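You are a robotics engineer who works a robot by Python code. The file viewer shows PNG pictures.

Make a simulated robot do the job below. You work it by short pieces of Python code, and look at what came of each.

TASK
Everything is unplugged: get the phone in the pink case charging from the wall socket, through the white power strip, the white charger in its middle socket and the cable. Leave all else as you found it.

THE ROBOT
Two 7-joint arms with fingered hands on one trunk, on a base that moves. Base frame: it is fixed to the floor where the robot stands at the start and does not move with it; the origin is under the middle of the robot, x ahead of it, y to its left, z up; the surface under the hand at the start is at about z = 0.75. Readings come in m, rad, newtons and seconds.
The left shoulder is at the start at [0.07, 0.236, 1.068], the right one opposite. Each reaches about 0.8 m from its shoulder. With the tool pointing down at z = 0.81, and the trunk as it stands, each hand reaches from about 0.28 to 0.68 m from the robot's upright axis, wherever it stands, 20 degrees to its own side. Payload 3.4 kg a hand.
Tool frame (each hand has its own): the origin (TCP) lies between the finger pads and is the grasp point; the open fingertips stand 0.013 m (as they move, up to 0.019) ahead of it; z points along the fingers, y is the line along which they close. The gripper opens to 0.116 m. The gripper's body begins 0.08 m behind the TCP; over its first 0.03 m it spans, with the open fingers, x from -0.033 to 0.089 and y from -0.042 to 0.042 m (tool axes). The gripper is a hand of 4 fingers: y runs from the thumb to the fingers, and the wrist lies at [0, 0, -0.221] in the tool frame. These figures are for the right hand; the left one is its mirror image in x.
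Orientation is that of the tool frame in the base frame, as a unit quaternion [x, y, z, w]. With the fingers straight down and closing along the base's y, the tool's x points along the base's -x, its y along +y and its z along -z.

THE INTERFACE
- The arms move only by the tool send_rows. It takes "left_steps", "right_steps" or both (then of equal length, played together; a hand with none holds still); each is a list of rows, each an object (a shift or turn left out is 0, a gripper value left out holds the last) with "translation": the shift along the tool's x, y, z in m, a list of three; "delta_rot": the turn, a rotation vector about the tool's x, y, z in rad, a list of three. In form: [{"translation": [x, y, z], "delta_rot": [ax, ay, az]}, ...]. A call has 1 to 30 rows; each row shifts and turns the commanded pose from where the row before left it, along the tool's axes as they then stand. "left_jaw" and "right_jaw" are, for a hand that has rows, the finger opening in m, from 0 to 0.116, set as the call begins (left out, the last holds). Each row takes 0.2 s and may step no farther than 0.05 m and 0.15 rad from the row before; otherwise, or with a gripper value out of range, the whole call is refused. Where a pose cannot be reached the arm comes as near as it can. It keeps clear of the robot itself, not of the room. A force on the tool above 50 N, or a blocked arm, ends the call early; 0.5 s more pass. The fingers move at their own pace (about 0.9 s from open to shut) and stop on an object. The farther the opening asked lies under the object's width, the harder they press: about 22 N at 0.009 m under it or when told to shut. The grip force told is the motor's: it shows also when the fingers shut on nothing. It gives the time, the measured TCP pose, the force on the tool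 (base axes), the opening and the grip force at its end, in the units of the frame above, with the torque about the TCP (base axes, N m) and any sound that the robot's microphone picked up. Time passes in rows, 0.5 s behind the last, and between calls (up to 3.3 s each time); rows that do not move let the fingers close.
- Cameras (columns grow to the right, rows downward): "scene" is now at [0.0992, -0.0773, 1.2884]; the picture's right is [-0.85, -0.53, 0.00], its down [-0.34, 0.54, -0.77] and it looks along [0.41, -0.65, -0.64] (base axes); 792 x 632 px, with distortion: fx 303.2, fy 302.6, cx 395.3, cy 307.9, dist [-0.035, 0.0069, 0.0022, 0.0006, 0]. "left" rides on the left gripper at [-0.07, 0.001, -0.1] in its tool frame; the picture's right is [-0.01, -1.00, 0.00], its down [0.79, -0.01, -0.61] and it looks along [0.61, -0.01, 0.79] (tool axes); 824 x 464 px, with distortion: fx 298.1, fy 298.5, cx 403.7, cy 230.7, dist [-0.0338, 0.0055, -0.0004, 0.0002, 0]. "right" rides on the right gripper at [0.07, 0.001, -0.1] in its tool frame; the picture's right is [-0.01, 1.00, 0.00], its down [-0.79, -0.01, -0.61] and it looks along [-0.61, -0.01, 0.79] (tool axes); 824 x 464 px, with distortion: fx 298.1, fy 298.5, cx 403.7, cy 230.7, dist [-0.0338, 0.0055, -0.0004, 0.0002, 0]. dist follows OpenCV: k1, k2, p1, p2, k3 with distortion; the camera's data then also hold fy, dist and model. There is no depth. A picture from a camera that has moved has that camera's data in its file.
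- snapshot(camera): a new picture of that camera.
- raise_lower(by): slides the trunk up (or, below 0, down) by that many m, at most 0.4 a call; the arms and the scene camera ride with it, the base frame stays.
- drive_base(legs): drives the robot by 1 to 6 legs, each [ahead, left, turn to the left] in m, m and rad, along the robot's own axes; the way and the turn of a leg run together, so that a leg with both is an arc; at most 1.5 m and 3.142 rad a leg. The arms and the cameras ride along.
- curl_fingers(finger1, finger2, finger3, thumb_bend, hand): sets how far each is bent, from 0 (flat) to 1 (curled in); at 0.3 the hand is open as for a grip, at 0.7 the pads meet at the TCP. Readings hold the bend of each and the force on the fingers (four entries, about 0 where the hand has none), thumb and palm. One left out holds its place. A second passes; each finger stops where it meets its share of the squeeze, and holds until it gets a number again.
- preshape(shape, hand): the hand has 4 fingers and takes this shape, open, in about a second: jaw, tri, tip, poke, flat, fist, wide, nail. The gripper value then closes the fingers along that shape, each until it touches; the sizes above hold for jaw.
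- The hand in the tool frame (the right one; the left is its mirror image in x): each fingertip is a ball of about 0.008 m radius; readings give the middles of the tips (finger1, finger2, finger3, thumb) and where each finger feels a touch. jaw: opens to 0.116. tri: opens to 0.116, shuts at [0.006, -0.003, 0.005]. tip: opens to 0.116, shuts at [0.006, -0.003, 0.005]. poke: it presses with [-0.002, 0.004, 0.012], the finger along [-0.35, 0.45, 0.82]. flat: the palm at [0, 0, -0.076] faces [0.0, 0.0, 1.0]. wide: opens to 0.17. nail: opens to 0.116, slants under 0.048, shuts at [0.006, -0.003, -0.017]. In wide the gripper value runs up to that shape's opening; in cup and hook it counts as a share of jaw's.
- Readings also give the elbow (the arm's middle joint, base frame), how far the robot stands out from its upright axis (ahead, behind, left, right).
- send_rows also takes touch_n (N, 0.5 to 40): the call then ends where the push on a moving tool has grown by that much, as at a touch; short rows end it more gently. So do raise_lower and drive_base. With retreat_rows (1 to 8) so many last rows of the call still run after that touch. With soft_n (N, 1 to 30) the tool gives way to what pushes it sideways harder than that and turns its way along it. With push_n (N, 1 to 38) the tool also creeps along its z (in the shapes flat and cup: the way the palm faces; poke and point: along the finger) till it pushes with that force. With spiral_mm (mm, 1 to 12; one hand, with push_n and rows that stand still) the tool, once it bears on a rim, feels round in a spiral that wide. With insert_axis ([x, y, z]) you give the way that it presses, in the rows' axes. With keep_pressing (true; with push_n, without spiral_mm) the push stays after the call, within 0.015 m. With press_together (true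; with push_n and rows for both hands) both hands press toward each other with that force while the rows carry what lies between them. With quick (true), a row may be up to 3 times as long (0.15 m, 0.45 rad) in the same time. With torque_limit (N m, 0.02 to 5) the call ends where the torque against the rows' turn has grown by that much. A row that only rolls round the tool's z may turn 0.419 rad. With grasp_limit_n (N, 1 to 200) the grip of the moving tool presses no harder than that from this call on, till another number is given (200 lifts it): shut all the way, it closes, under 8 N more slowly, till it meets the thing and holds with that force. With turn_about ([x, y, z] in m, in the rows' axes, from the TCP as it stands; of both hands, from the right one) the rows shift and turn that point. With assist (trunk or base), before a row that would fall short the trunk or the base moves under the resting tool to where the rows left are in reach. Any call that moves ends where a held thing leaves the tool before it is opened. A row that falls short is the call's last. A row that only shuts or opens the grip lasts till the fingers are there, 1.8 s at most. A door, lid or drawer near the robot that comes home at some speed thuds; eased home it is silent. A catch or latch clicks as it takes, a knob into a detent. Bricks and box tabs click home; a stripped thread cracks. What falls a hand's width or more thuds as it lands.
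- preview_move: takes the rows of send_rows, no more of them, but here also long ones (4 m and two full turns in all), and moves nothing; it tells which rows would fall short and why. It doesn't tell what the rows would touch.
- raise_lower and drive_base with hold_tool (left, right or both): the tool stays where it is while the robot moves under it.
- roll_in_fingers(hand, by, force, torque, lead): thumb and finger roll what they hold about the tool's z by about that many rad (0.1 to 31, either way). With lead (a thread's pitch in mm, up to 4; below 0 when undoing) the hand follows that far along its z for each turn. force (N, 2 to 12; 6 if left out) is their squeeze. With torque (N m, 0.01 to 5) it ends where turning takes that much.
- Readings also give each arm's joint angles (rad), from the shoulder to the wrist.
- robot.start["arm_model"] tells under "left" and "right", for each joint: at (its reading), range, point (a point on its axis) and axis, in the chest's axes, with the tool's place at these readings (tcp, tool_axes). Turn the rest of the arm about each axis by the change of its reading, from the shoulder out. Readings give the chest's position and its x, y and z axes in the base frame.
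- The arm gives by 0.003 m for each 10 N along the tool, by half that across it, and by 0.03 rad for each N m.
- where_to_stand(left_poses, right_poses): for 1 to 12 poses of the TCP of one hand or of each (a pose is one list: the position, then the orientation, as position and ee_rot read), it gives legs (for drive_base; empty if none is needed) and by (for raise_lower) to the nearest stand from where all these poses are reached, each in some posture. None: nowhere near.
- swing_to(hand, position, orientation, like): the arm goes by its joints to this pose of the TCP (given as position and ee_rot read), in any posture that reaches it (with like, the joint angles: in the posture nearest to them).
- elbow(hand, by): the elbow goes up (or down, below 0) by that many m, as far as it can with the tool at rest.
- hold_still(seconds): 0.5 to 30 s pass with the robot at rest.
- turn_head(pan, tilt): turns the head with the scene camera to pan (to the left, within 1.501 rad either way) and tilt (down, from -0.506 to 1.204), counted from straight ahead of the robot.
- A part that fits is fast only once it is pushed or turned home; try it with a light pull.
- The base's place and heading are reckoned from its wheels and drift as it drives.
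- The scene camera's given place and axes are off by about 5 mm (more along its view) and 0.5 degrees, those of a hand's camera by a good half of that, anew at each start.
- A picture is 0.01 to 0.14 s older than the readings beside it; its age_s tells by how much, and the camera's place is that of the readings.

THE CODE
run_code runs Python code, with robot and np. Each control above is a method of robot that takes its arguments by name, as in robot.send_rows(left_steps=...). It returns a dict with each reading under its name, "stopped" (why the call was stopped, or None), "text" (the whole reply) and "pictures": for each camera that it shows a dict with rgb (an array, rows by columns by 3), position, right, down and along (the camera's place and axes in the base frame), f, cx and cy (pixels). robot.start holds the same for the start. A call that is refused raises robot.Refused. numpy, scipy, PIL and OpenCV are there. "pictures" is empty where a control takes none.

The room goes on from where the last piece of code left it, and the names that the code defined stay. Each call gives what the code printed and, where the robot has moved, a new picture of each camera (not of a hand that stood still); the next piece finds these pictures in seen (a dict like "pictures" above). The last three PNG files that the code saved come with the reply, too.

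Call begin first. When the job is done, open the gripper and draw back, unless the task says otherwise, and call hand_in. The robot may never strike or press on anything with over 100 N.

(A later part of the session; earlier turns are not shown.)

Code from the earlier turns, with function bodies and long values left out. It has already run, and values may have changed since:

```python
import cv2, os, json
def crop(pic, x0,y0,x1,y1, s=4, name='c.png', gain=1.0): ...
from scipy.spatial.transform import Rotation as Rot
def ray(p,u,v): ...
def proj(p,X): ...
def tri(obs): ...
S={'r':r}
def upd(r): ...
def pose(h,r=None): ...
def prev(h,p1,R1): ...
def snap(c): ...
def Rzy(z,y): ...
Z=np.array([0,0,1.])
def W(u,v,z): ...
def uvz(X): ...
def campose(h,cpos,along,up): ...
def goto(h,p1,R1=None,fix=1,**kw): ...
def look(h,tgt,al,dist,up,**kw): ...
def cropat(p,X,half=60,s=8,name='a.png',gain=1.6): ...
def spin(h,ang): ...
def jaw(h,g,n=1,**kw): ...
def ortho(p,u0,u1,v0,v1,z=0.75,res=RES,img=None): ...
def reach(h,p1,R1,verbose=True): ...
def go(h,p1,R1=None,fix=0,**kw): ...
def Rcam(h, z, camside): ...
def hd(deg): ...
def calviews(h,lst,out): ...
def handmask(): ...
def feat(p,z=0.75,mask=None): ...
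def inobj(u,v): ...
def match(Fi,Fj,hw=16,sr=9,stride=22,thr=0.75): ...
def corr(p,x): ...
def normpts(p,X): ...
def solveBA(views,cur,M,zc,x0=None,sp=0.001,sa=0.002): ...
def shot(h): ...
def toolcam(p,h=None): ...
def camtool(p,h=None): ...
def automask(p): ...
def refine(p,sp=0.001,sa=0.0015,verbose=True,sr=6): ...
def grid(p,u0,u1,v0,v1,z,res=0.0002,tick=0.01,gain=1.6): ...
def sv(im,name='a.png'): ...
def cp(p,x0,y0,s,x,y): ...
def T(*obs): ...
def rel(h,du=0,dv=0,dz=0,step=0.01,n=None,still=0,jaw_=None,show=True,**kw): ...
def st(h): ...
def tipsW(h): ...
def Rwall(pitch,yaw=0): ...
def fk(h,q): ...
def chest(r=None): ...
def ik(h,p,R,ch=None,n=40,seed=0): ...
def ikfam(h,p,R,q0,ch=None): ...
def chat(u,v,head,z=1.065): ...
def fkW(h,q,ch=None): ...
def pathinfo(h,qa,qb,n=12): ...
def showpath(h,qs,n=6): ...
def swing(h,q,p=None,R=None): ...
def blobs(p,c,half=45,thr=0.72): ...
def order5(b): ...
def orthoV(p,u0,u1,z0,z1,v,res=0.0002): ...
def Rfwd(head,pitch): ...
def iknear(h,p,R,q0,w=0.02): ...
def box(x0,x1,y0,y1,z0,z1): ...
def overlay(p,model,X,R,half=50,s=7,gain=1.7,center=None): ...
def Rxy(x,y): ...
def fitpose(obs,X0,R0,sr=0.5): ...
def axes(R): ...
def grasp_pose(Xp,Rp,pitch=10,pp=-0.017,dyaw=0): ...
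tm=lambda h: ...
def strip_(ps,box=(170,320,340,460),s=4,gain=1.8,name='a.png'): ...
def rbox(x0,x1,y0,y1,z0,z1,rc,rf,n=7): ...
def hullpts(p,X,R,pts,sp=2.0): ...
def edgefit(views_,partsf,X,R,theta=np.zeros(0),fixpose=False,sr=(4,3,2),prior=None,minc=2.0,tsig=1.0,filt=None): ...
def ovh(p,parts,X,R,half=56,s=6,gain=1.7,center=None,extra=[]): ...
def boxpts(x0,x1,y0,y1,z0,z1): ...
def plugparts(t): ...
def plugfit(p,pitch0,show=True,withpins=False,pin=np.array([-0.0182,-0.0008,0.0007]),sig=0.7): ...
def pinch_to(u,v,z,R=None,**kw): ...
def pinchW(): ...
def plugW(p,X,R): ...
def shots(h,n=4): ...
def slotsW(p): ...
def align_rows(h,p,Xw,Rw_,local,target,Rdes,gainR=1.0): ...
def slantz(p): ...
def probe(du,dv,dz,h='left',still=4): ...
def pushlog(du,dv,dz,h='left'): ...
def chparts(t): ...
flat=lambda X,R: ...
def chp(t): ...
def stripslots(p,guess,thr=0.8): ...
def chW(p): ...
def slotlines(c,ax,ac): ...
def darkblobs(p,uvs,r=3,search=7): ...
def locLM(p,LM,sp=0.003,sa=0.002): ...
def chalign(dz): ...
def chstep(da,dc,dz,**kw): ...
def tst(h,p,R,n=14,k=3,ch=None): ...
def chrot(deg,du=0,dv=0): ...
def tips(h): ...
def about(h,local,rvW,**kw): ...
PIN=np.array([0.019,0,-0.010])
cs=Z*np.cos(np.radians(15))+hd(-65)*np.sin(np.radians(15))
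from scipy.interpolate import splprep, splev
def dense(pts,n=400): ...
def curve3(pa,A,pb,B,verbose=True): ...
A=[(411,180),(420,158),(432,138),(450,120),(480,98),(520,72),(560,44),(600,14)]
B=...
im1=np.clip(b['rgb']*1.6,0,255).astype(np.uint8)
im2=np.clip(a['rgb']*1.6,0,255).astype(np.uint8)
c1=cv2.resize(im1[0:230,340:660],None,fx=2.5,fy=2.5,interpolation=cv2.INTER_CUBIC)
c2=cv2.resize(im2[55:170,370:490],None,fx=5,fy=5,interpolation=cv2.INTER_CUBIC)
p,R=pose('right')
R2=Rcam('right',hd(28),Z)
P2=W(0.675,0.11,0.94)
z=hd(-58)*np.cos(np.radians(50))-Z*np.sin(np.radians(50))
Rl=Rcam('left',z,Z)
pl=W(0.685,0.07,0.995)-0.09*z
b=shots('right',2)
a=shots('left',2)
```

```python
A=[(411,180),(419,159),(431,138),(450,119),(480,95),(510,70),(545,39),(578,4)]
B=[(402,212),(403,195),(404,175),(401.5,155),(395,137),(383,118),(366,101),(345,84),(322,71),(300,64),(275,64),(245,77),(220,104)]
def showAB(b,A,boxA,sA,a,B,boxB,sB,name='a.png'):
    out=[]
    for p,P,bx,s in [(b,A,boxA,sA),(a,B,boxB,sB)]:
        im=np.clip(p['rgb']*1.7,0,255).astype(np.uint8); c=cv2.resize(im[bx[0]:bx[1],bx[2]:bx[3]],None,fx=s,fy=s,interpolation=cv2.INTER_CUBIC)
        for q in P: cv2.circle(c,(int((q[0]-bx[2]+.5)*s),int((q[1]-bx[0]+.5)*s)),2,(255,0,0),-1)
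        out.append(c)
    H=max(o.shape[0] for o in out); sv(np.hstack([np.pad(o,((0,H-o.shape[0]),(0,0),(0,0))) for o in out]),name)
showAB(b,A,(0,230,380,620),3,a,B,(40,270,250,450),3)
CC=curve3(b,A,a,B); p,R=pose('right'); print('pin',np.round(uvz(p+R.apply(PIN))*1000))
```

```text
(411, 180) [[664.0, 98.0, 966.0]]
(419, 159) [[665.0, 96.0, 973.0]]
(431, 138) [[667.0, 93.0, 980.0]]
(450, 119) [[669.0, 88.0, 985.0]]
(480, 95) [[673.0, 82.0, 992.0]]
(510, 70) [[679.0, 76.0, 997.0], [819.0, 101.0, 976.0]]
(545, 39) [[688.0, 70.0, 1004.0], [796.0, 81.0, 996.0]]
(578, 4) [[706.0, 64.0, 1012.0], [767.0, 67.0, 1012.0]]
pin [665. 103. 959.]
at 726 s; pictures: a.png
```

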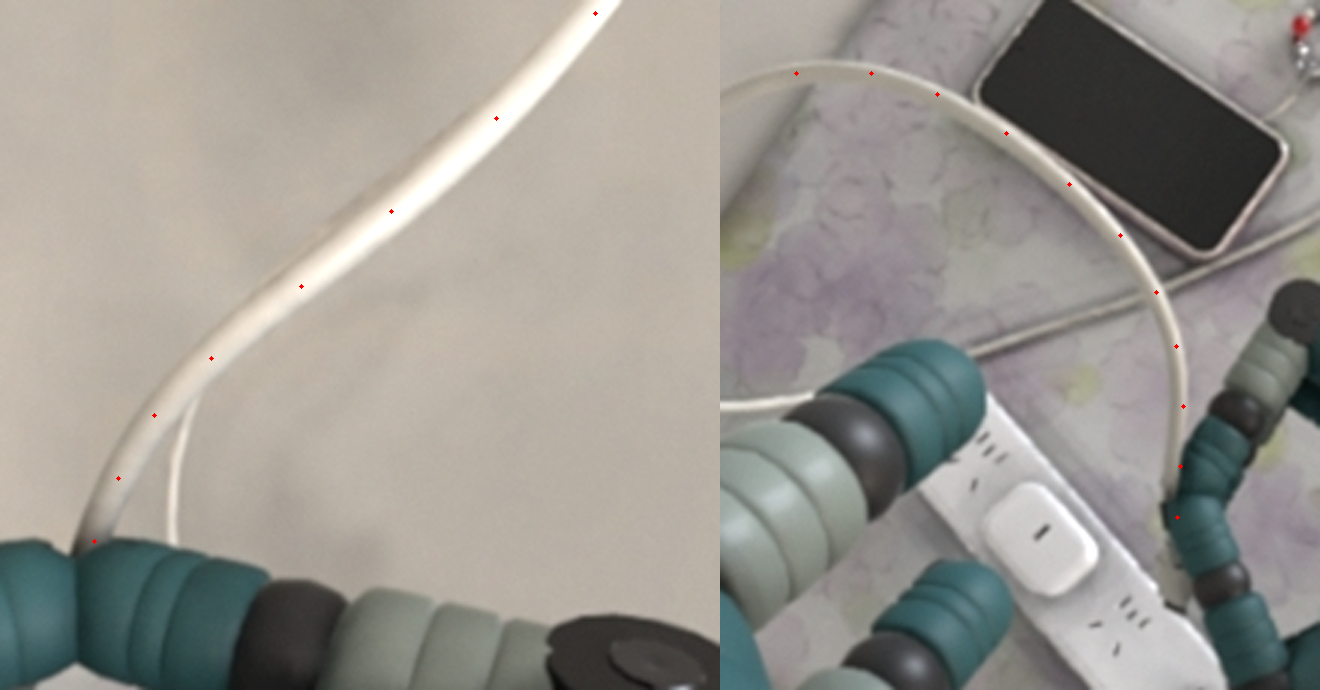

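```python
Cf=W(0.676,0.079,0.9945); Cn=W(0.705,0.0643,1.0116); dc=(Cn-Cf)/np.linalg.norm(Cn-Cf)
z=-Z-dc*(-Z@dc); z/=np.linalg.norm(z); Rl=Rcam('left',z,dc); pl=(Cf+Cn)/2-0.004*z
jaw('left',0.036,n=2)
go('left',pl-0.055*z,Rl,step=0.015,astep=0.08)
go('left',pl-0.02*z,Rl,step=0.008,fix=1)
go('left',pl,Rl,step=0.005,touch_n=3); print(S['r']['left_joint angles'])
b=shots('right',2); a=shots('left',2); print(tipsW('left'))
```

```text
left at [0.6652 0.0846 1.0532] err mm [-0.8  0.5 -2.1] ang [-0.001 -0.002 -0.003] F [-0.5, -0.3, -0.7] stop None
left at [0.6799 0.0781 1.0242] err mm [-0.6  1.4 -0.1] ang [ 0.003 -0.001  0.002] F [1.0, -1.2, -0.3] stop None
left at [0.6889 0.0727 1.0089] err mm [0.  0.2 2.3] ang [-0.006  0.004 -0.003] F [1.1, -0.5, 0.4] stop None
[1.63, 0.12, -1.192, 1.283, -1.827, 1.522, -1.166]
[[ 717.9   86.7 1014.3]
 [ 687.1  101.9  997.2]
 [ 663.9   55.8  996.1]
 [ 693.3   40.9 1013.2]]
at 732 s; pictures: scene, right, left
```

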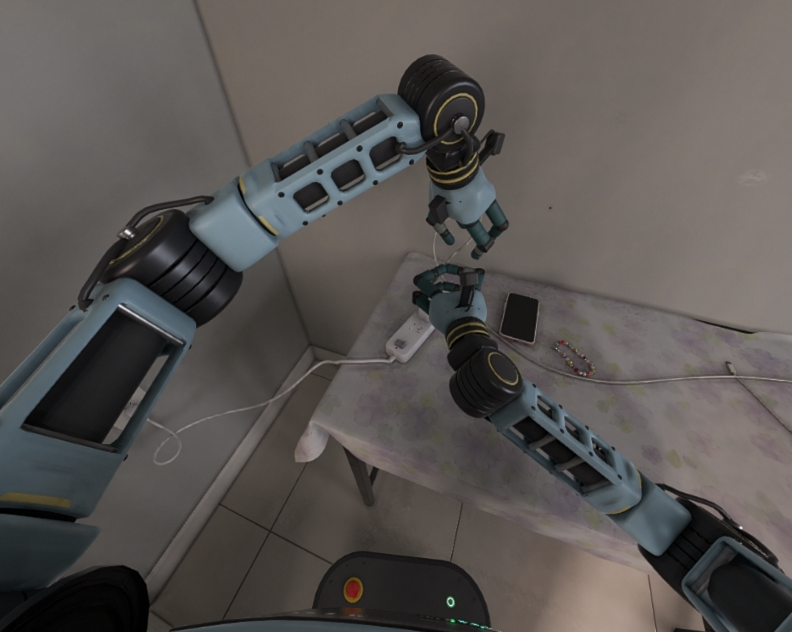

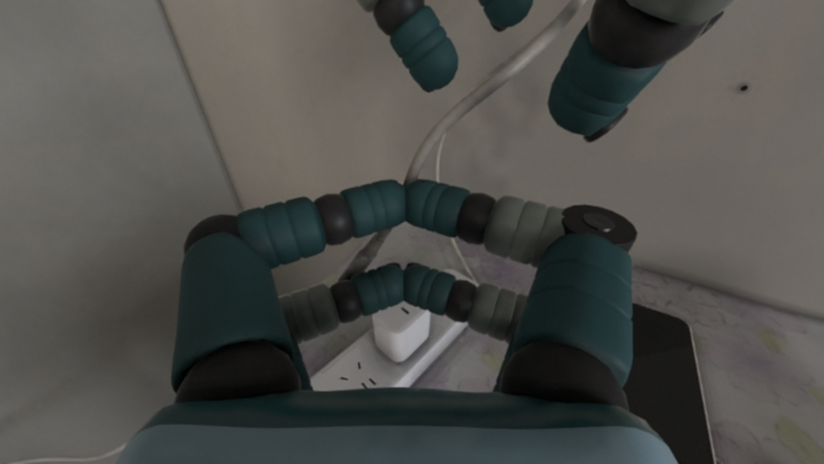

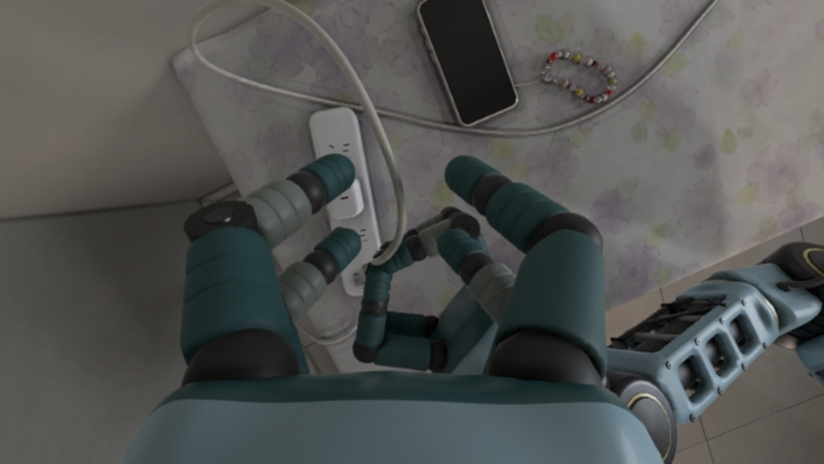

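```python
A=[(450,119),(465,106),(480,95),(495,83),(510,70),(528,55),(545,39),(562,21),(578,4)]
B=[(376,263),(388,254),(398,240),(402,222),(401,200),(397,178),(388,152),(376,122),(360,88),(338,55),(310,25)]
showAB(b,A,(0,230,380,620),3,a,B,(40,270,300,450),3)
CC=curve3(b,A,a,B,verbose=False); p,R=pose('left')
for c in CC: print([np.round(R.inv().apply(x-p)*1000,1).tolist() for x in c])
```

```text
[[32.1, 5.6, 10.2]]
[[27.7, 3.2, 8.3]]
[[23.4, 1.0, 7.3]]
[[19.1, -0.8, 6.2]]
[[14.4, -2.2, 5.2]]
[[8.2, -3.2, 4.7]]
[[1.2, -3.4, 4.4]]
[[-7.2, -2.7, 4.4]]
[[-17.5, -0.7, 5.4], [-63.1, 28.0, 29.1]]
at 732 s; pictures: a.png
```

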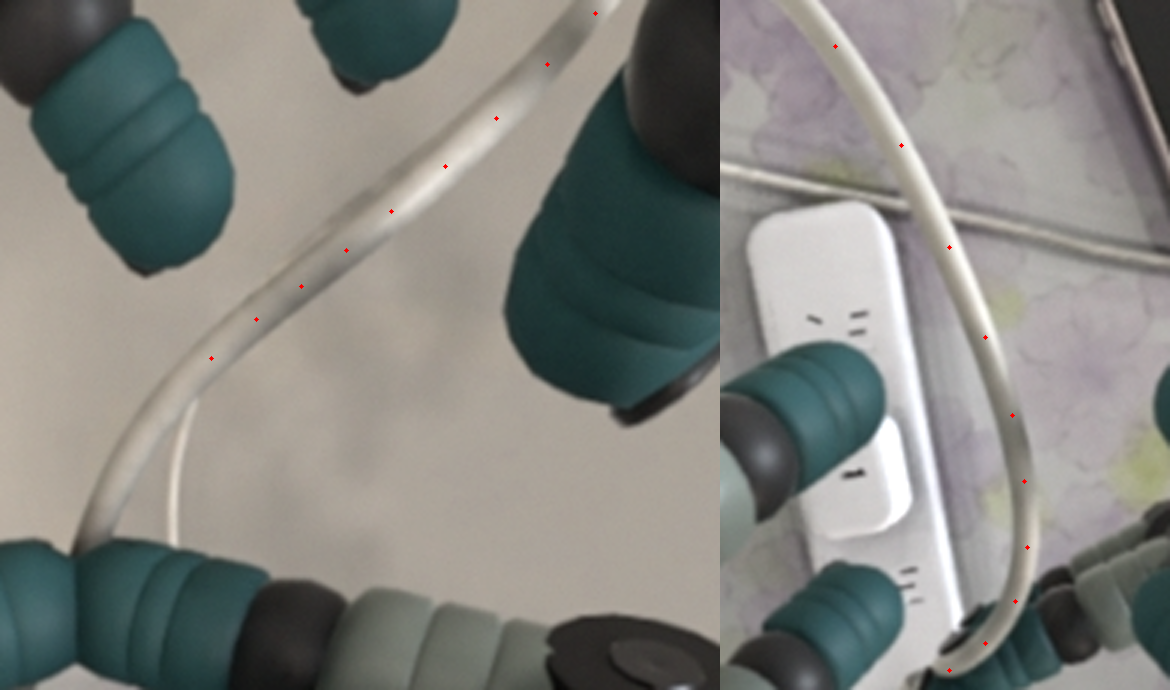

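```python
upd(robot.send_rows(left_steps=[{'translation':[0,-0.0005,0.0022]},{}]))
jaw('left',0.0,n=8,grasp_limit_n=15); st('left'); tips('left')
b=shots('right',2); a=shots('left',2); crop(b,380,0,640,200,4,'a.png',1.8); crop(a,320,120,480,300,5,'b.png',1.8)
```

```text
left uvz=[ 690.4   70.7 1005.5] F=[ 0.2 -0.2  0.5] T=[-0.01  0.02 -0.01] gap=0.0 gf=15.4 ff=[0.0, 0.0, 0.0, 0.1, 0.0, 0.1] stop=None
left jaw [0.65, 0.67, 0.72, 0.7] [[-19.1, 14.4, 4.9], [20.2, 13.3, 4.4], [19.3, -3.7, 3.6], [-17.4, -1.6, 5.4]] gf 15.4 [0.0, 0.0, 0.0, 0.1, 0.0, 0.1]
at 736 s; pictures: scene, right, left, a.png, b.png
```

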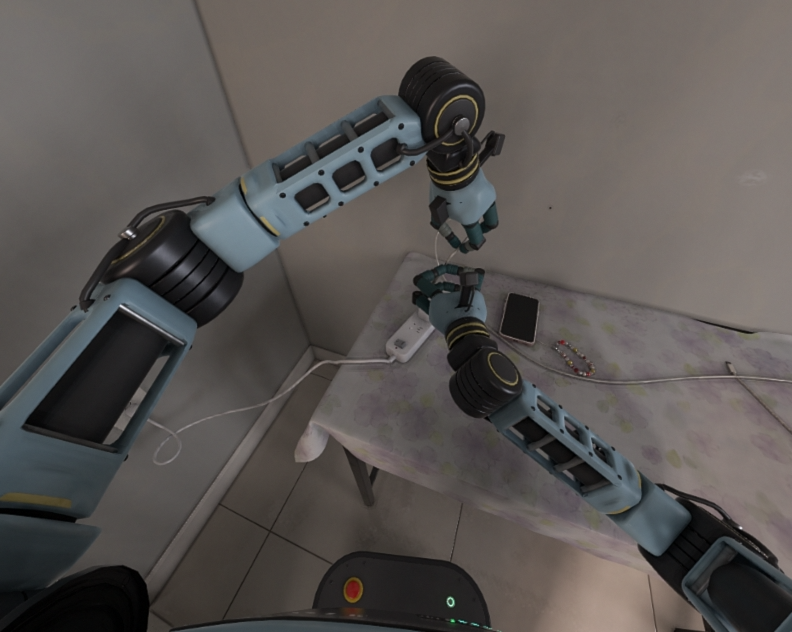

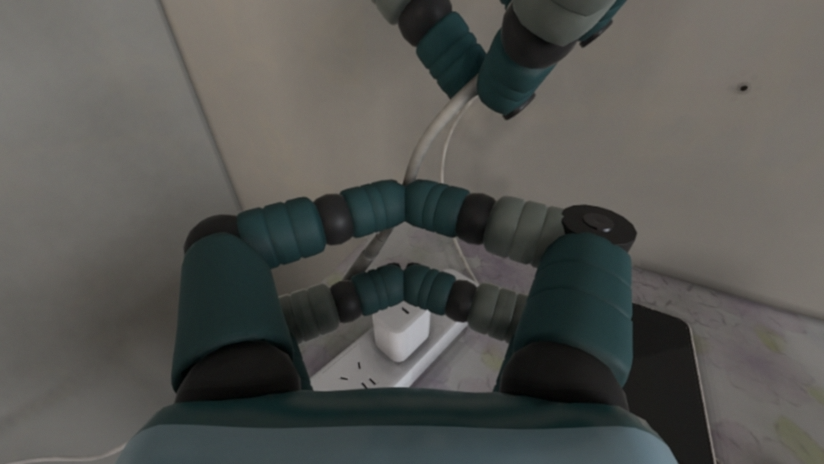

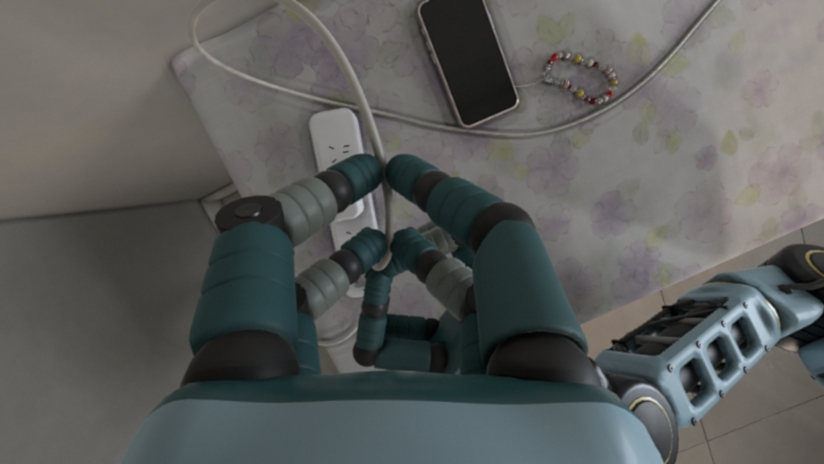

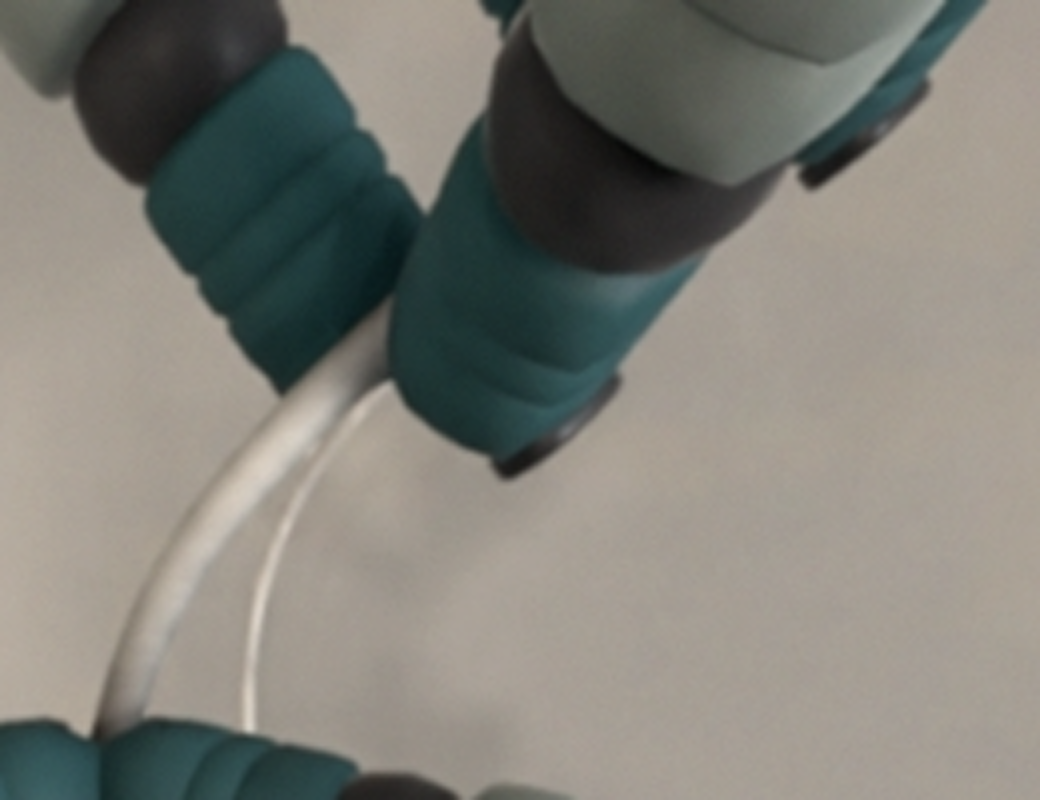

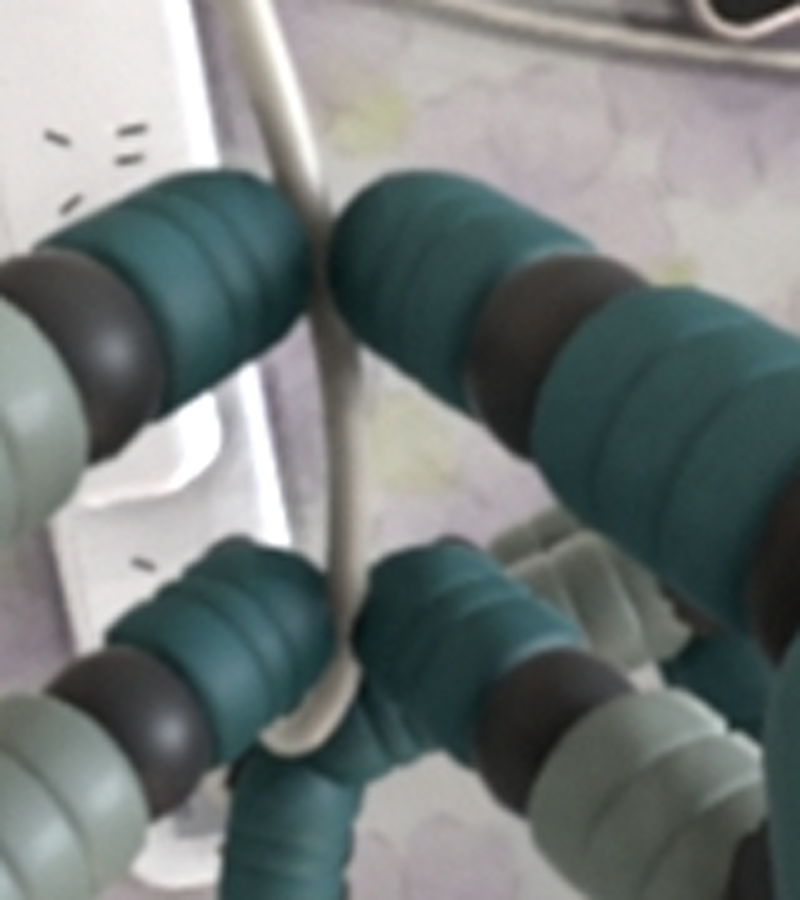

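```python
jaw('right',0.012,n=4); b1=shots('right',2); tips('left')
upd(robot.send_rows(right_steps=[{'translation':[0,0,-0.005]}]*7+[{}])); tips('left'); b2=shots('right',2)
upd(robot.preshape(shape='jaw',hand='right')); b=shots('right',3); a=shots('left',3); tips('left')
strip_([b1,b2,b],box=(30,330,270,530),s=2,gain=1.8)
```

```text
left jaw [0.65, 0.67, 0.72, 0.7] [[-19.1, 14.4, 4.9], [20.2, 13.3, 4.4], [19.3, -3.7, 3.6], [-17.4, -1.6, 5.4]] gf 15.2 [0.1, 0.0, 0.0, 0.0, 0.1, 0.0]
left jaw [0.65, 0.67, 0.72, 0.7] [[-19.1, 14.4, 4.9], [20.2, 13.3, 4.4], [19.3, -3.7, 3.6], [-17.4, -1.6, 5.4]] gf 14.5 [0.0, 0.0, 0.0, 0.0, 0.0, 0.1]
left jaw [0.65, 0.67, 0.72, 0.7] [[-19.1, 14.4, 4.9], [20.2, 13.3, 4.4], [19.3, -3.7, 3.6], [-17.4, -1.6, 5.4]] gf 15.0 [0.0, 0.0, 0.0, 0.1, 0.1, 0.1]
at 743 s; pictures: scene, right, a.png
```

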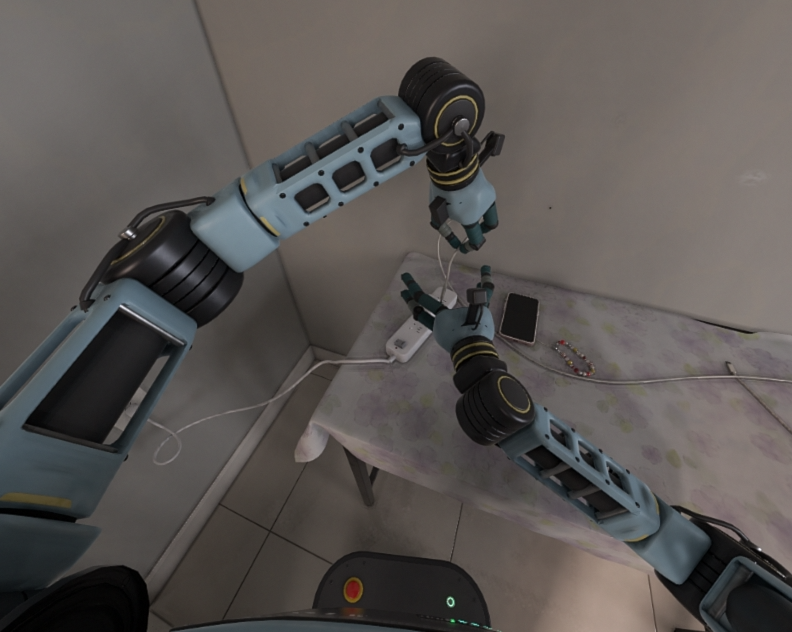

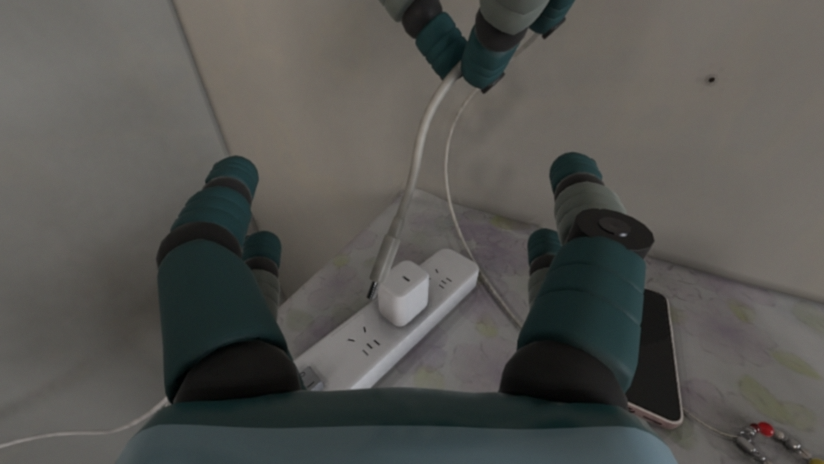

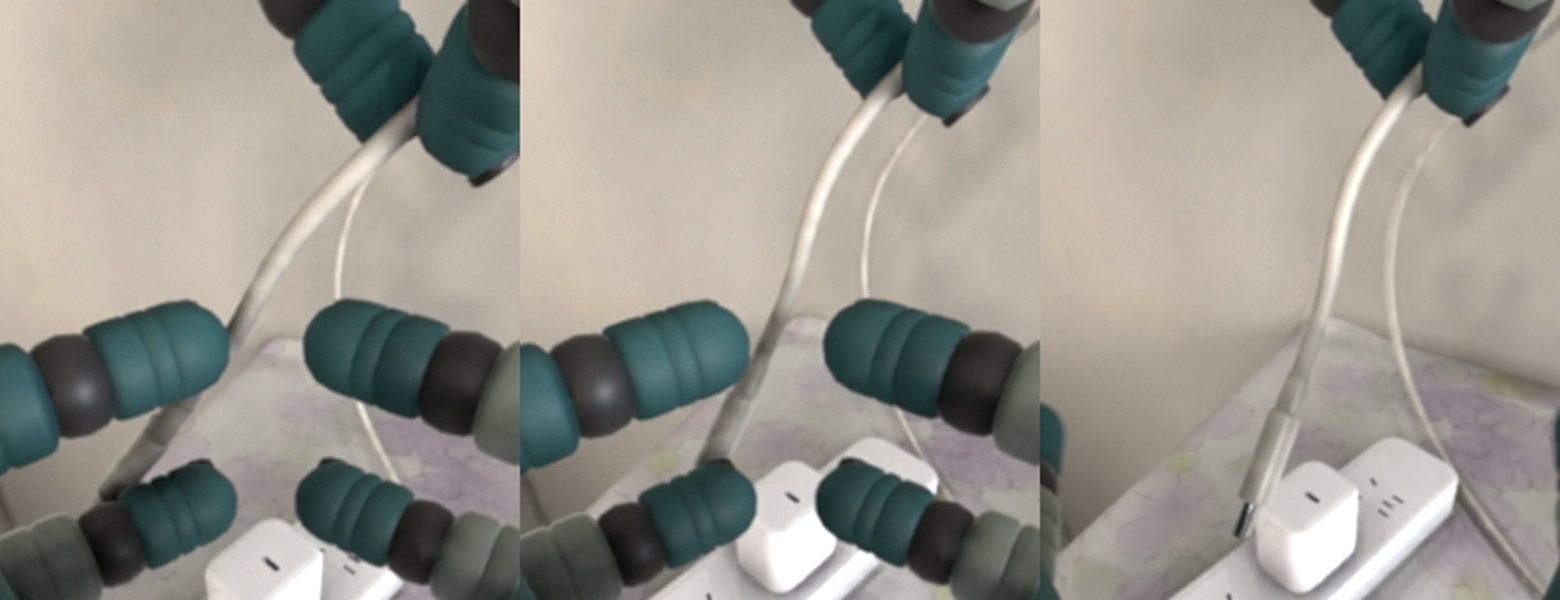

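```python
crop(a,320,220,440,340,7,'b.png',1.8)
V0=b; AL=a
p,R=pose('right'); Pg=W(0.652,0.112,0.925)
VV=[V0]
for hh in [5,55]:
    Rr=Rcam('right',hd(hh),Z); go('right',Pg-0.035*hd(hh)+0.005*Z,Rr,step=0.01,astep=0.06); VV.append(shots('right',3)); print(S['r']['right_joint angles'])
ims=[]; OFF=[]
for v in VV:
    x,y=proj(v,Pg); x=int(x);y=int(y); OFF.append((x-35,y-55))
    ims.append(np.clip(cv2.resize(v['rgb'][y-55:y+55,x-35:x+35],None,fx=7,fy=7,interpolation=cv2.INTER_CUBIC)*1.8,0,255).astype(np.uint8))
sv(np.hstack(ims),'a.png'); print(OFF)
```

```text
right at [0.6164 0.1081 0.9296] err mm [-0.7 -0.8 -0.4] ang [-0.001  0.003  0.002] F [0.7, 0.0, -1.0] stop None
[0.321, 0.103, -1.049, 2.019, 2.037, 1.393, -0.499]
right at [0.6318 0.083  0.9285] err mm [-0.1 -0.3 -1.5] ang [-0.001 -0.003  0.001] F [1.0, 0.4, -1.3] stop None
[0.475, 0.935, -0.897, 2.243, 2.815, 0.367, -0.323]
[(339, 172), (366, 133), (365, 131)]
at 748 s; pictures: scene, right, b.png, a.png
```

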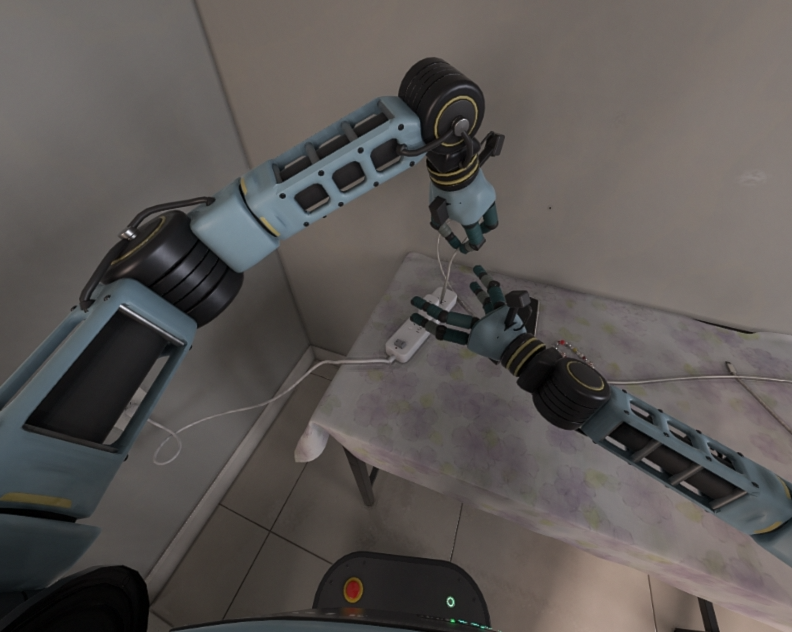

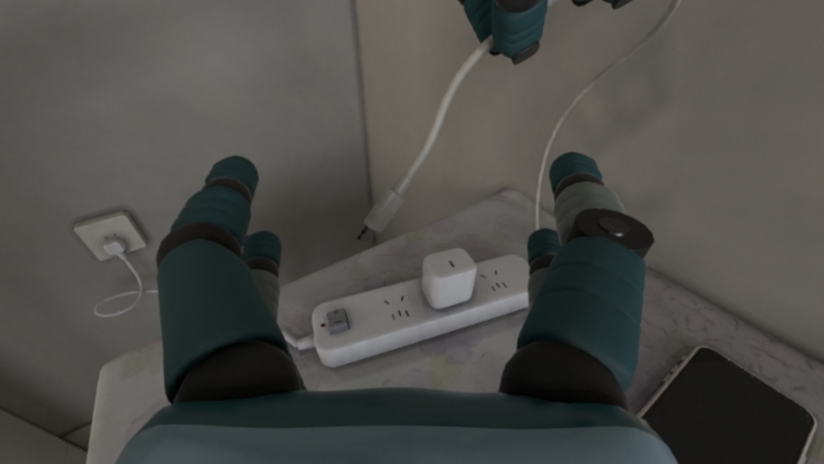

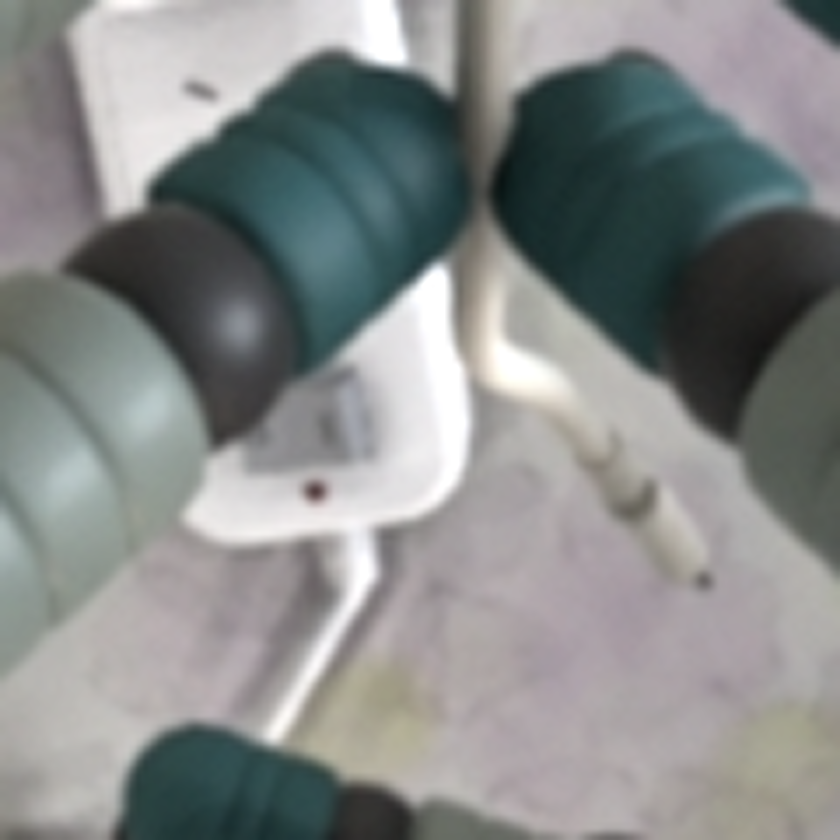

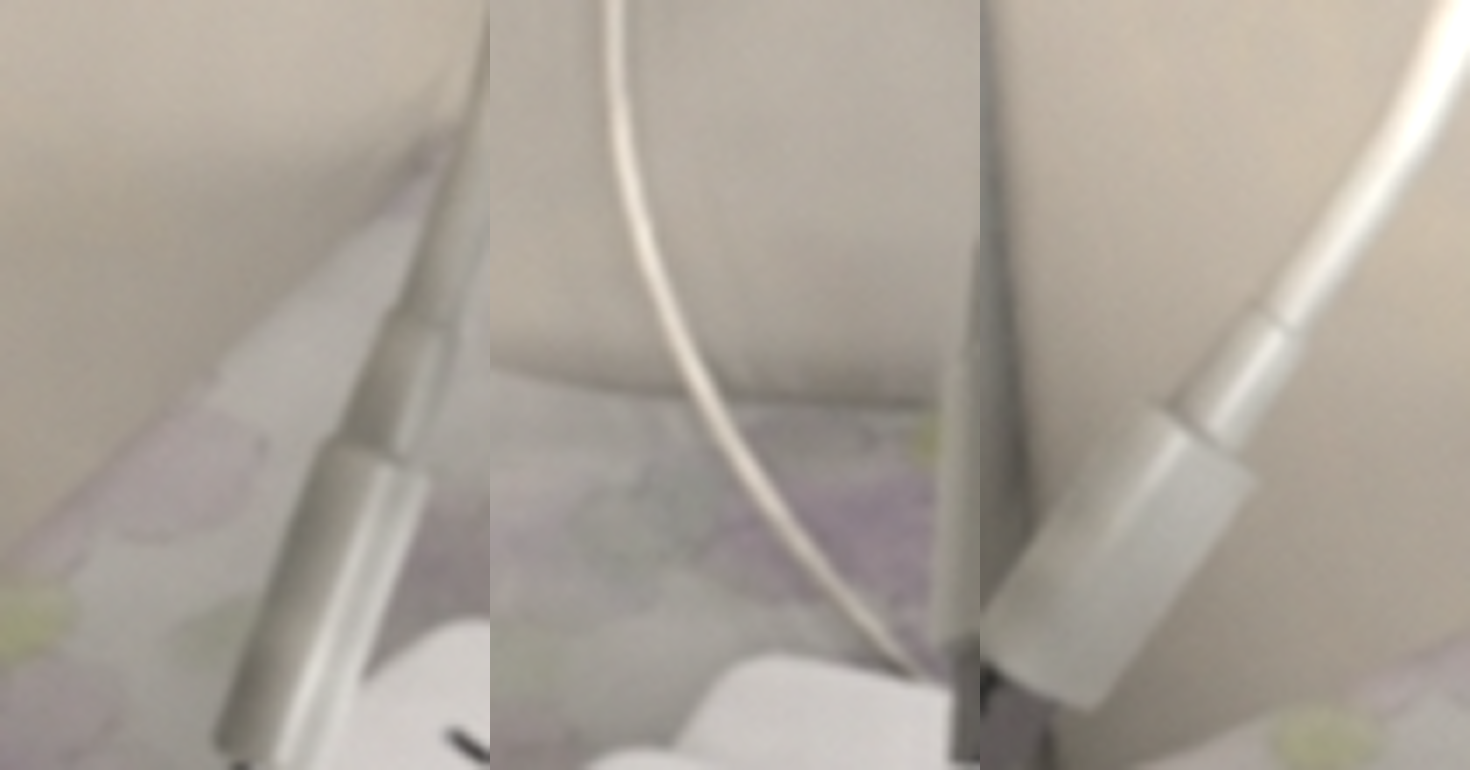

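```python
Xs=T(cp(VV[0],339,172,7,420,320),cp(VV[2],365,131,7,300,320),cp(AL,320,220,7,600,445))
Xb=T(cp(VV[0],339,172,7,378,455),cp(VV[2],365,131,7,222,438),cp(AL,320,220,7,638,500))
ax=(Xb-Xs)/np.linalg.norm(Xb-Xs); Pg=Xb+0.010*ax; print(uvz(ax))
ims=[]; OFF=[]
for v in VV:
    x,y=proj(v,Pg); x=int(x);y=int(y); OFF.append((x-35,y-55))
    ims.append(np.clip(cv2.resize(v['rgb'][y-55:y+55,x-35:x+35],None,fx=7,fy=7,interpolation=cv2.INTER_CUBIC)*1.8,0,255).astype(np.uint8))
sv(np.hstack(ims),'a.png'); print(OFF)
```

```text
[641.   91.3 943.5] [(np.float64(2.1), np.float64(1.4)), (np.float64(-1.5), np.float64(-1.4)), (np.float64(-0.6), np.float64(-0.1))]
[633.6  90.3 939. ] [(np.float64(1.6), np.float64(2.0)), (np.float64(-3.3), np.float64(-2.8)), (np.float64(0.0), np.float64(-1.6))]
[-0.848  -0.1179 -0.5167]
[(351, 207), (413, 148), (342, 153)]
at 748 s; pictures: a.png
```

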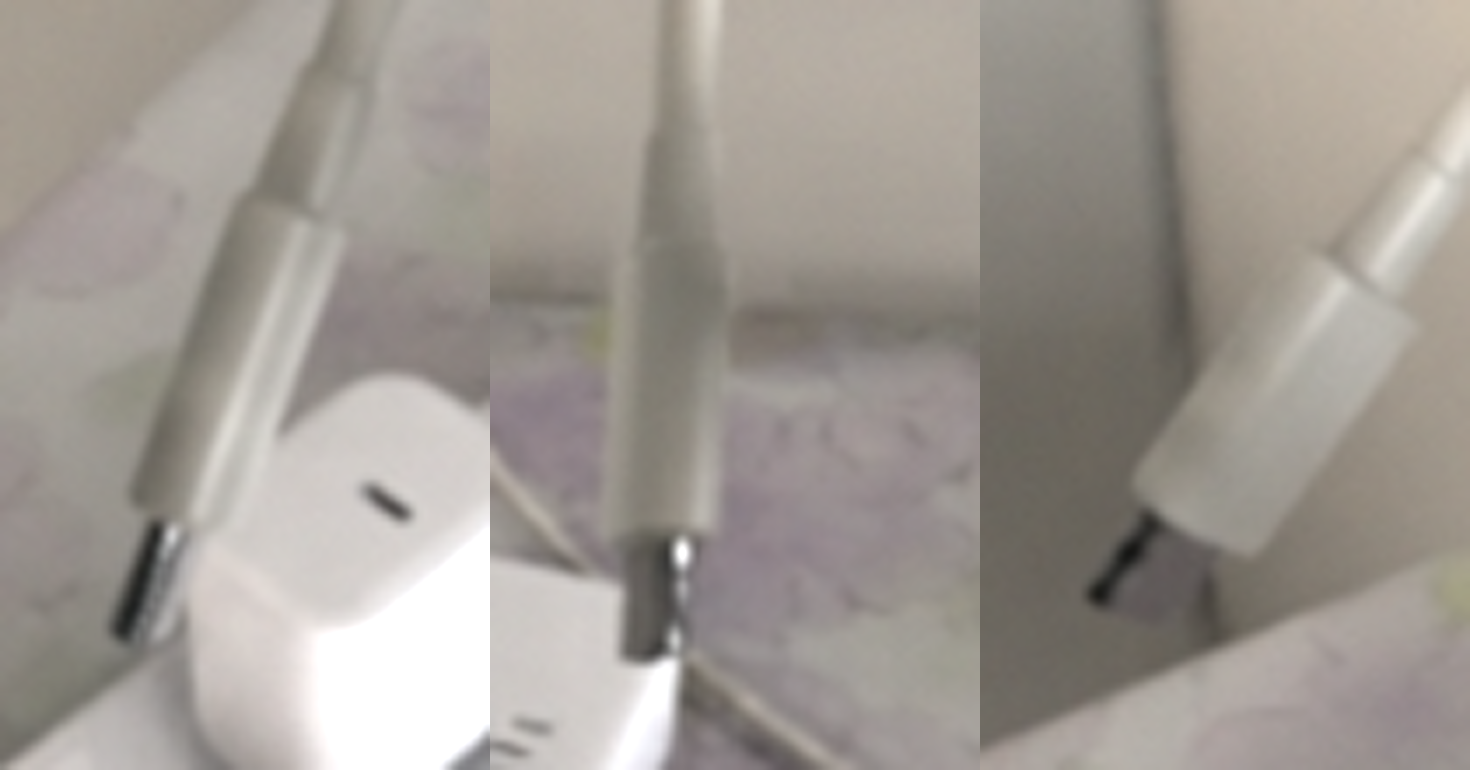

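```python
pts={'strain':[(335,75),(193,130),(460,170)],'back':[(293,212),(182,255),(382,285)],'front':[(178,515),(170,535),(213,522)],'tip':[(143,640),(162,660),(155,615)]}
PX={}
for k,v in pts.items():
    print(k,end=' '); PX[k]=T(*[cp(VV[i],OFF[i][0],OFF[i][1],7,*v[i]) for i in range(3)])
ax=PX['tip']-PX['strain']; ax/=np.linalg.norm(ax); print(uvz(ax), [round(np.linalg.norm(PX[a_]-PX[b_])*1000,1) for a_,b_ in [('strain','back'),('back','front'),('front','tip')]])
# plug frame: origin body front, x toward tip, y thickness, z width
def usb(th=np.zeros(3)):
    return [rbox(-18.7-th[0],0,-2.9-th[1],2.9+th[1],-5.4-th[2],5.4+th[2],2.5,0.2), rbox(0,6.7,-1.2,1.2,-4.13,4.13,1.15,0.1)]
wd=hd(17); yv=np.cross(wd,ax); Ru=Rxy(ax,yv); Xu=PX['front']
Xu,Ru,th=edgefit(VV,usb,Xu,Ru,theta=np.zeros(3),sr=(3,2,2),tsig=0.5)
print(np.round(uvz(Xu)*1000,1),'ax',uvz(Ru.apply([1,0,0])),'n',uvz(Ru.apply([0,1,0])),'w',uvz(Ru.apply([0,0,1])),th)
sv(np.hstack([ovh(v,usb(th),Xu,Ru,half=42,s=6,center=Xu-0.007*ax) for v in VV]),'a.png')
```

```text
strain [642.9  93.  942.1] [(np.float64(0.8), np.float64(0.7)), (np.float64(-0.2), np.float64(1.0)), (np.float64(-0.1), np.float64(-1.7))]
back [637.3  93.2 935.9] [(np.float64(0.1), np.float64(0.7)), (np.float64(0.2), np.float64(1.1)), (np.float64(0.4), np.float64(-1.8))]
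front [623.9  93.4 923.1] [(np.float64(0.8), np.float64(0.5)), (np.float64(-0.1), np.float64(1.1)), (np.float64(-0.0), np.float64(-1.6))]
tip [619.2  93.6 917.1] [(np.float64(0.3), np.float64(0.4)), (np.float64(-0.1), np.float64(0.3)), (np.float64(0.0), np.float64(-0.6))]
[-0.6864  0.0162 -0.727 ] [np.float64(8.4), np.float64(18.5), np.float64(7.6)]
edgefit n 199 med 0.19 sd mm [0.07 0.04 0.07] deg [0.29 0.39 0.28]
[623.9  93.6 922.2] ax [-0.7121  0.0075 -0.7021] n [-0.1595  0.9721  0.1722] w [ 0.6837  0.2346 -0.691 ] [ 0.3186 -0.0245  0.5591]
at 748 s; pictures: a.png
```

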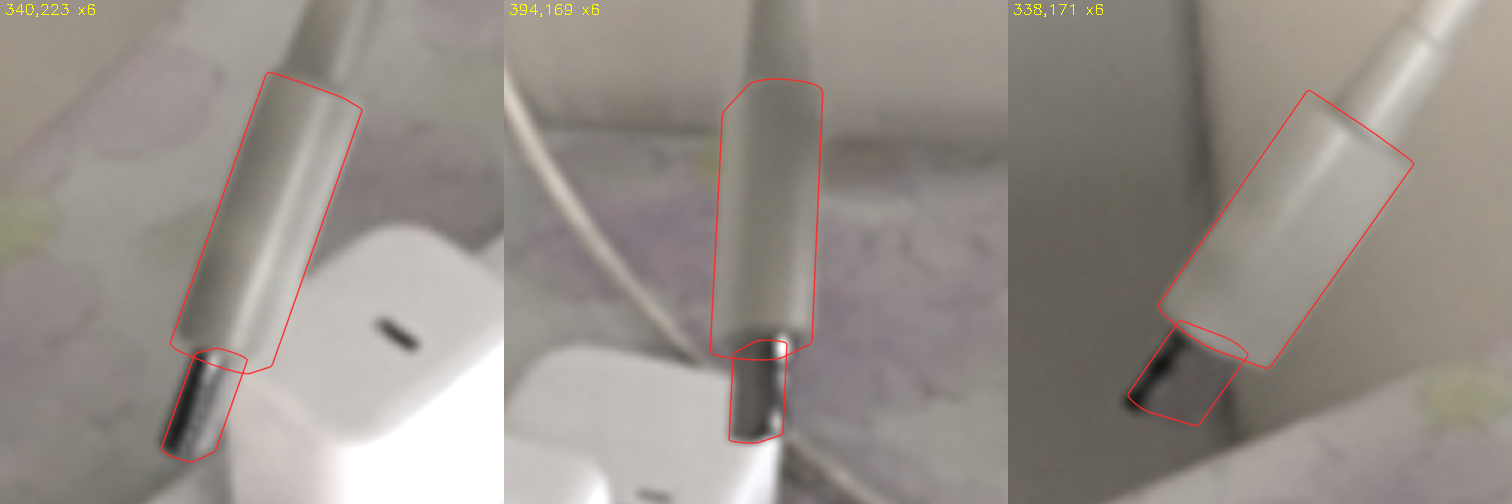

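```python
pL0,RL0=pose('left'); LP=np.array([0,0.0055,0.004]); cL0=pL0+RL0.apply(LP); dcL=RL0.apply([-1,0,0]); yl=RL0.apply([0,1,0]); zl=RL0.apply([0,0,1])
print(uvz(dcL),uvz(yl),uvz(zl))
sg=np.sign(np.cross(dcL,zl)@(-yl))
def leftpose(phi,yaw,c,pitch=0):
    R=Rot.from_rotvec([0,0,np.radians(yaw)])*Rot.from_rotvec(sg*dcL*np.radians(phi))*RL0
    return c-R.apply(LP),R
pT,RT=leftpose(65,35,W(0.69,0.13,1.0)); print(uvz(RT.apply([0,0,1]))); tst('left',pT,RT,n=8,k=2)
Rr=Rcam('right',hd(50)*np.cos(0.3)-Z*np.sin(0.3),Z); go('right',W(0.60,0.045,0.935),Rr,step=0.01,astep=0.06); print(S['r']['right_joint angles'])
p1,R1_=leftpose(33,17,W(0.69,0.10,1.0)); go('left',p1,R1_,step=0.005,astep=0.04); tips('left')
```

```text
[ 0.7926 -0.3987  0.4614] [0.4469 0.8946 0.0054] [ 0.4149 -0.2019 -0.8872]
[ 0.3259 -0.8658 -0.3798]
    [(0.99, [1.4, 0.6, -1.2, 1.4, -0.9, 0.9, -1.5], [0.34, 0.43, 1.04]), (0.9, [1.2, 0.5, -0.9, 1.4, -1.1, 1.1, -1.4], [0.34, 0.42, 1.0])]
right at [0.6011 0.0461 0.9345] err mm [ 1.1  1.1 -0.5] ang [ 0.016  0.021 -0.005] F [-0.2, 0.4, 0.1] stop None
[2.241, 0.949, -2.553, 2.496, 2.864, 0.735, 0.497]
left at [0.6848 0.0988 1.0068] err mm [-1.9  0.8  1.2] ang [ 0.004 -0.     0.003] F [-0.5, -0.7, 0.1] stop None
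left jaw [0.65, 0.67, 0.72, 0.7] [[-19.1, 14.4, 4.9], [20.2, 13.3, 4.4], [19.3, -3.7, 3.6], [-17.4, -1.6, 5.4]] gf 15.1 [0.1, 0.0, 0.0, 0.1, 0.0, 0.1]
at 753 s; pictures: scene, right, left
```

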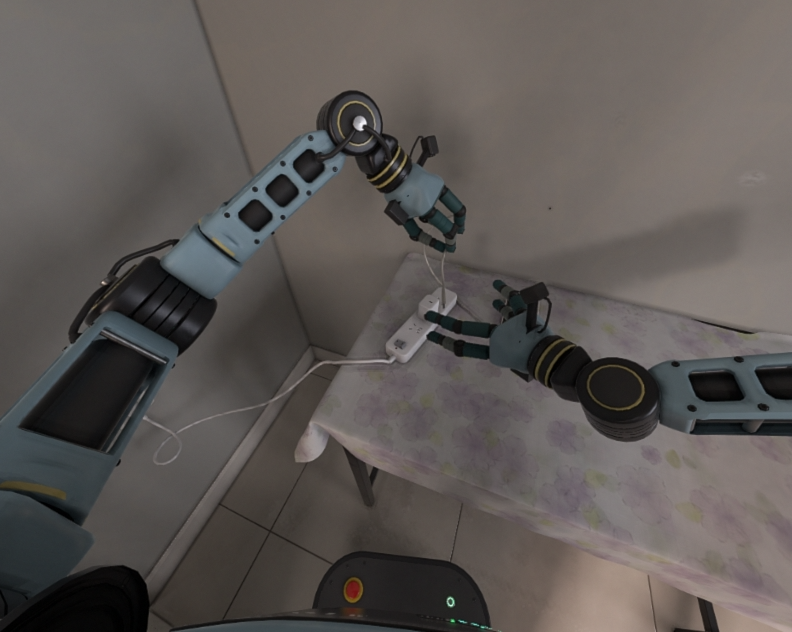

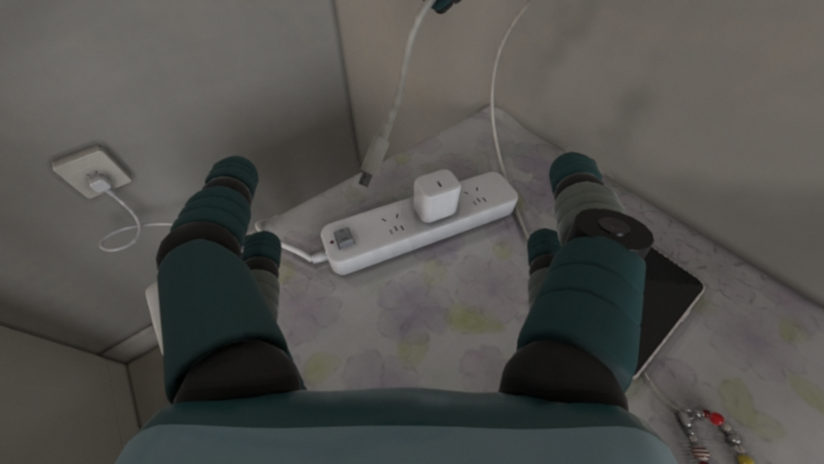

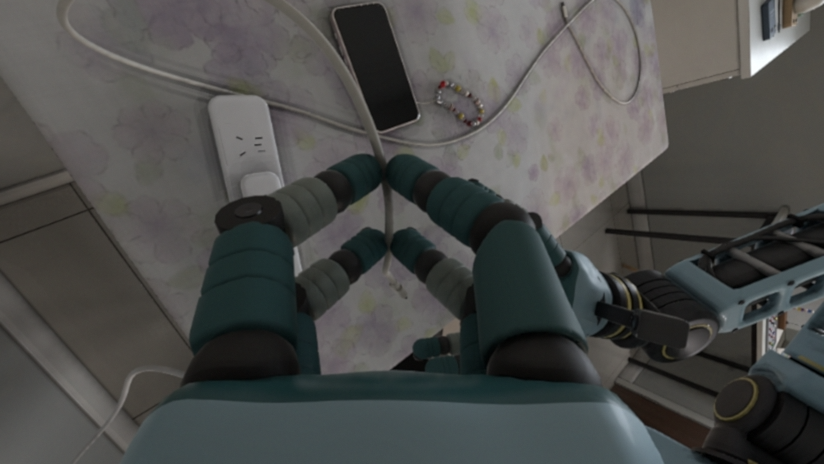

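```python
def inL(X,R):
    p,RL=pose('left'); print('in left tool: X',np.round(RL.inv().apply(X-p)*1000,1),'ax',np.round((RL.inv()*R).apply([1,0,0]),2),'n',np.round((RL.inv()*R).apply([0,1,0]),2),'w',np.round((RL.inv()*R).apply([0,0,1]),2))
print('before', np.round(RL0.inv().apply(Xu-pL0)*1000,1), np.round((RL0.inv()*Ru).as_matrix().T,2).tolist())
p,RL=pose('left'); Xg=p+RL.apply(RL0.inv().apply(Xu-pL0)); Rg_=RL*RL0.inv()*Ru; print('pred',uvz(Xg))
VV=[shots('right',3)]; AL=shots('left',3)
Rr=Rcam('right',hd(25),Z); go('right',W(0.615,0.075,0.925),Rr,step=0.01,astep=0.05); print(S['r']['right_joint angles'])
upd(robot.elbow(hand='right',by=-0.15)); print(S['r']['right_joint angles'])
VV.append(shots('right',3)); VV.append(AL)
sv(np.hstack([ovh(v,usb(th),Xg,Rg_,half=50,s=5,center=Xg) for v in VV]),'a.png')
```

```text
before [100.4  -9.3  41.3] [[0.89, -0.32, 0.33], [0.43, 0.8, -0.42], [-0.13, 0.51, 0.85]]
pred [0.6055 0.0819 0.934 ]
right at [0.616  0.0753 0.9242] err mm [ 1.   0.3 -0.8] ang [-0.    -0.001  0.   ] F [-0.2, 0.2, -0.2] stop None
[1.532, 0.595, -2.087, 2.311, 2.752, 1.616, 0.365]
[0.688, 0.693, -1.319, 2.314, 2.464, 1.293, -0.175]
at 758 s; pictures: scene, right, a.png
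```

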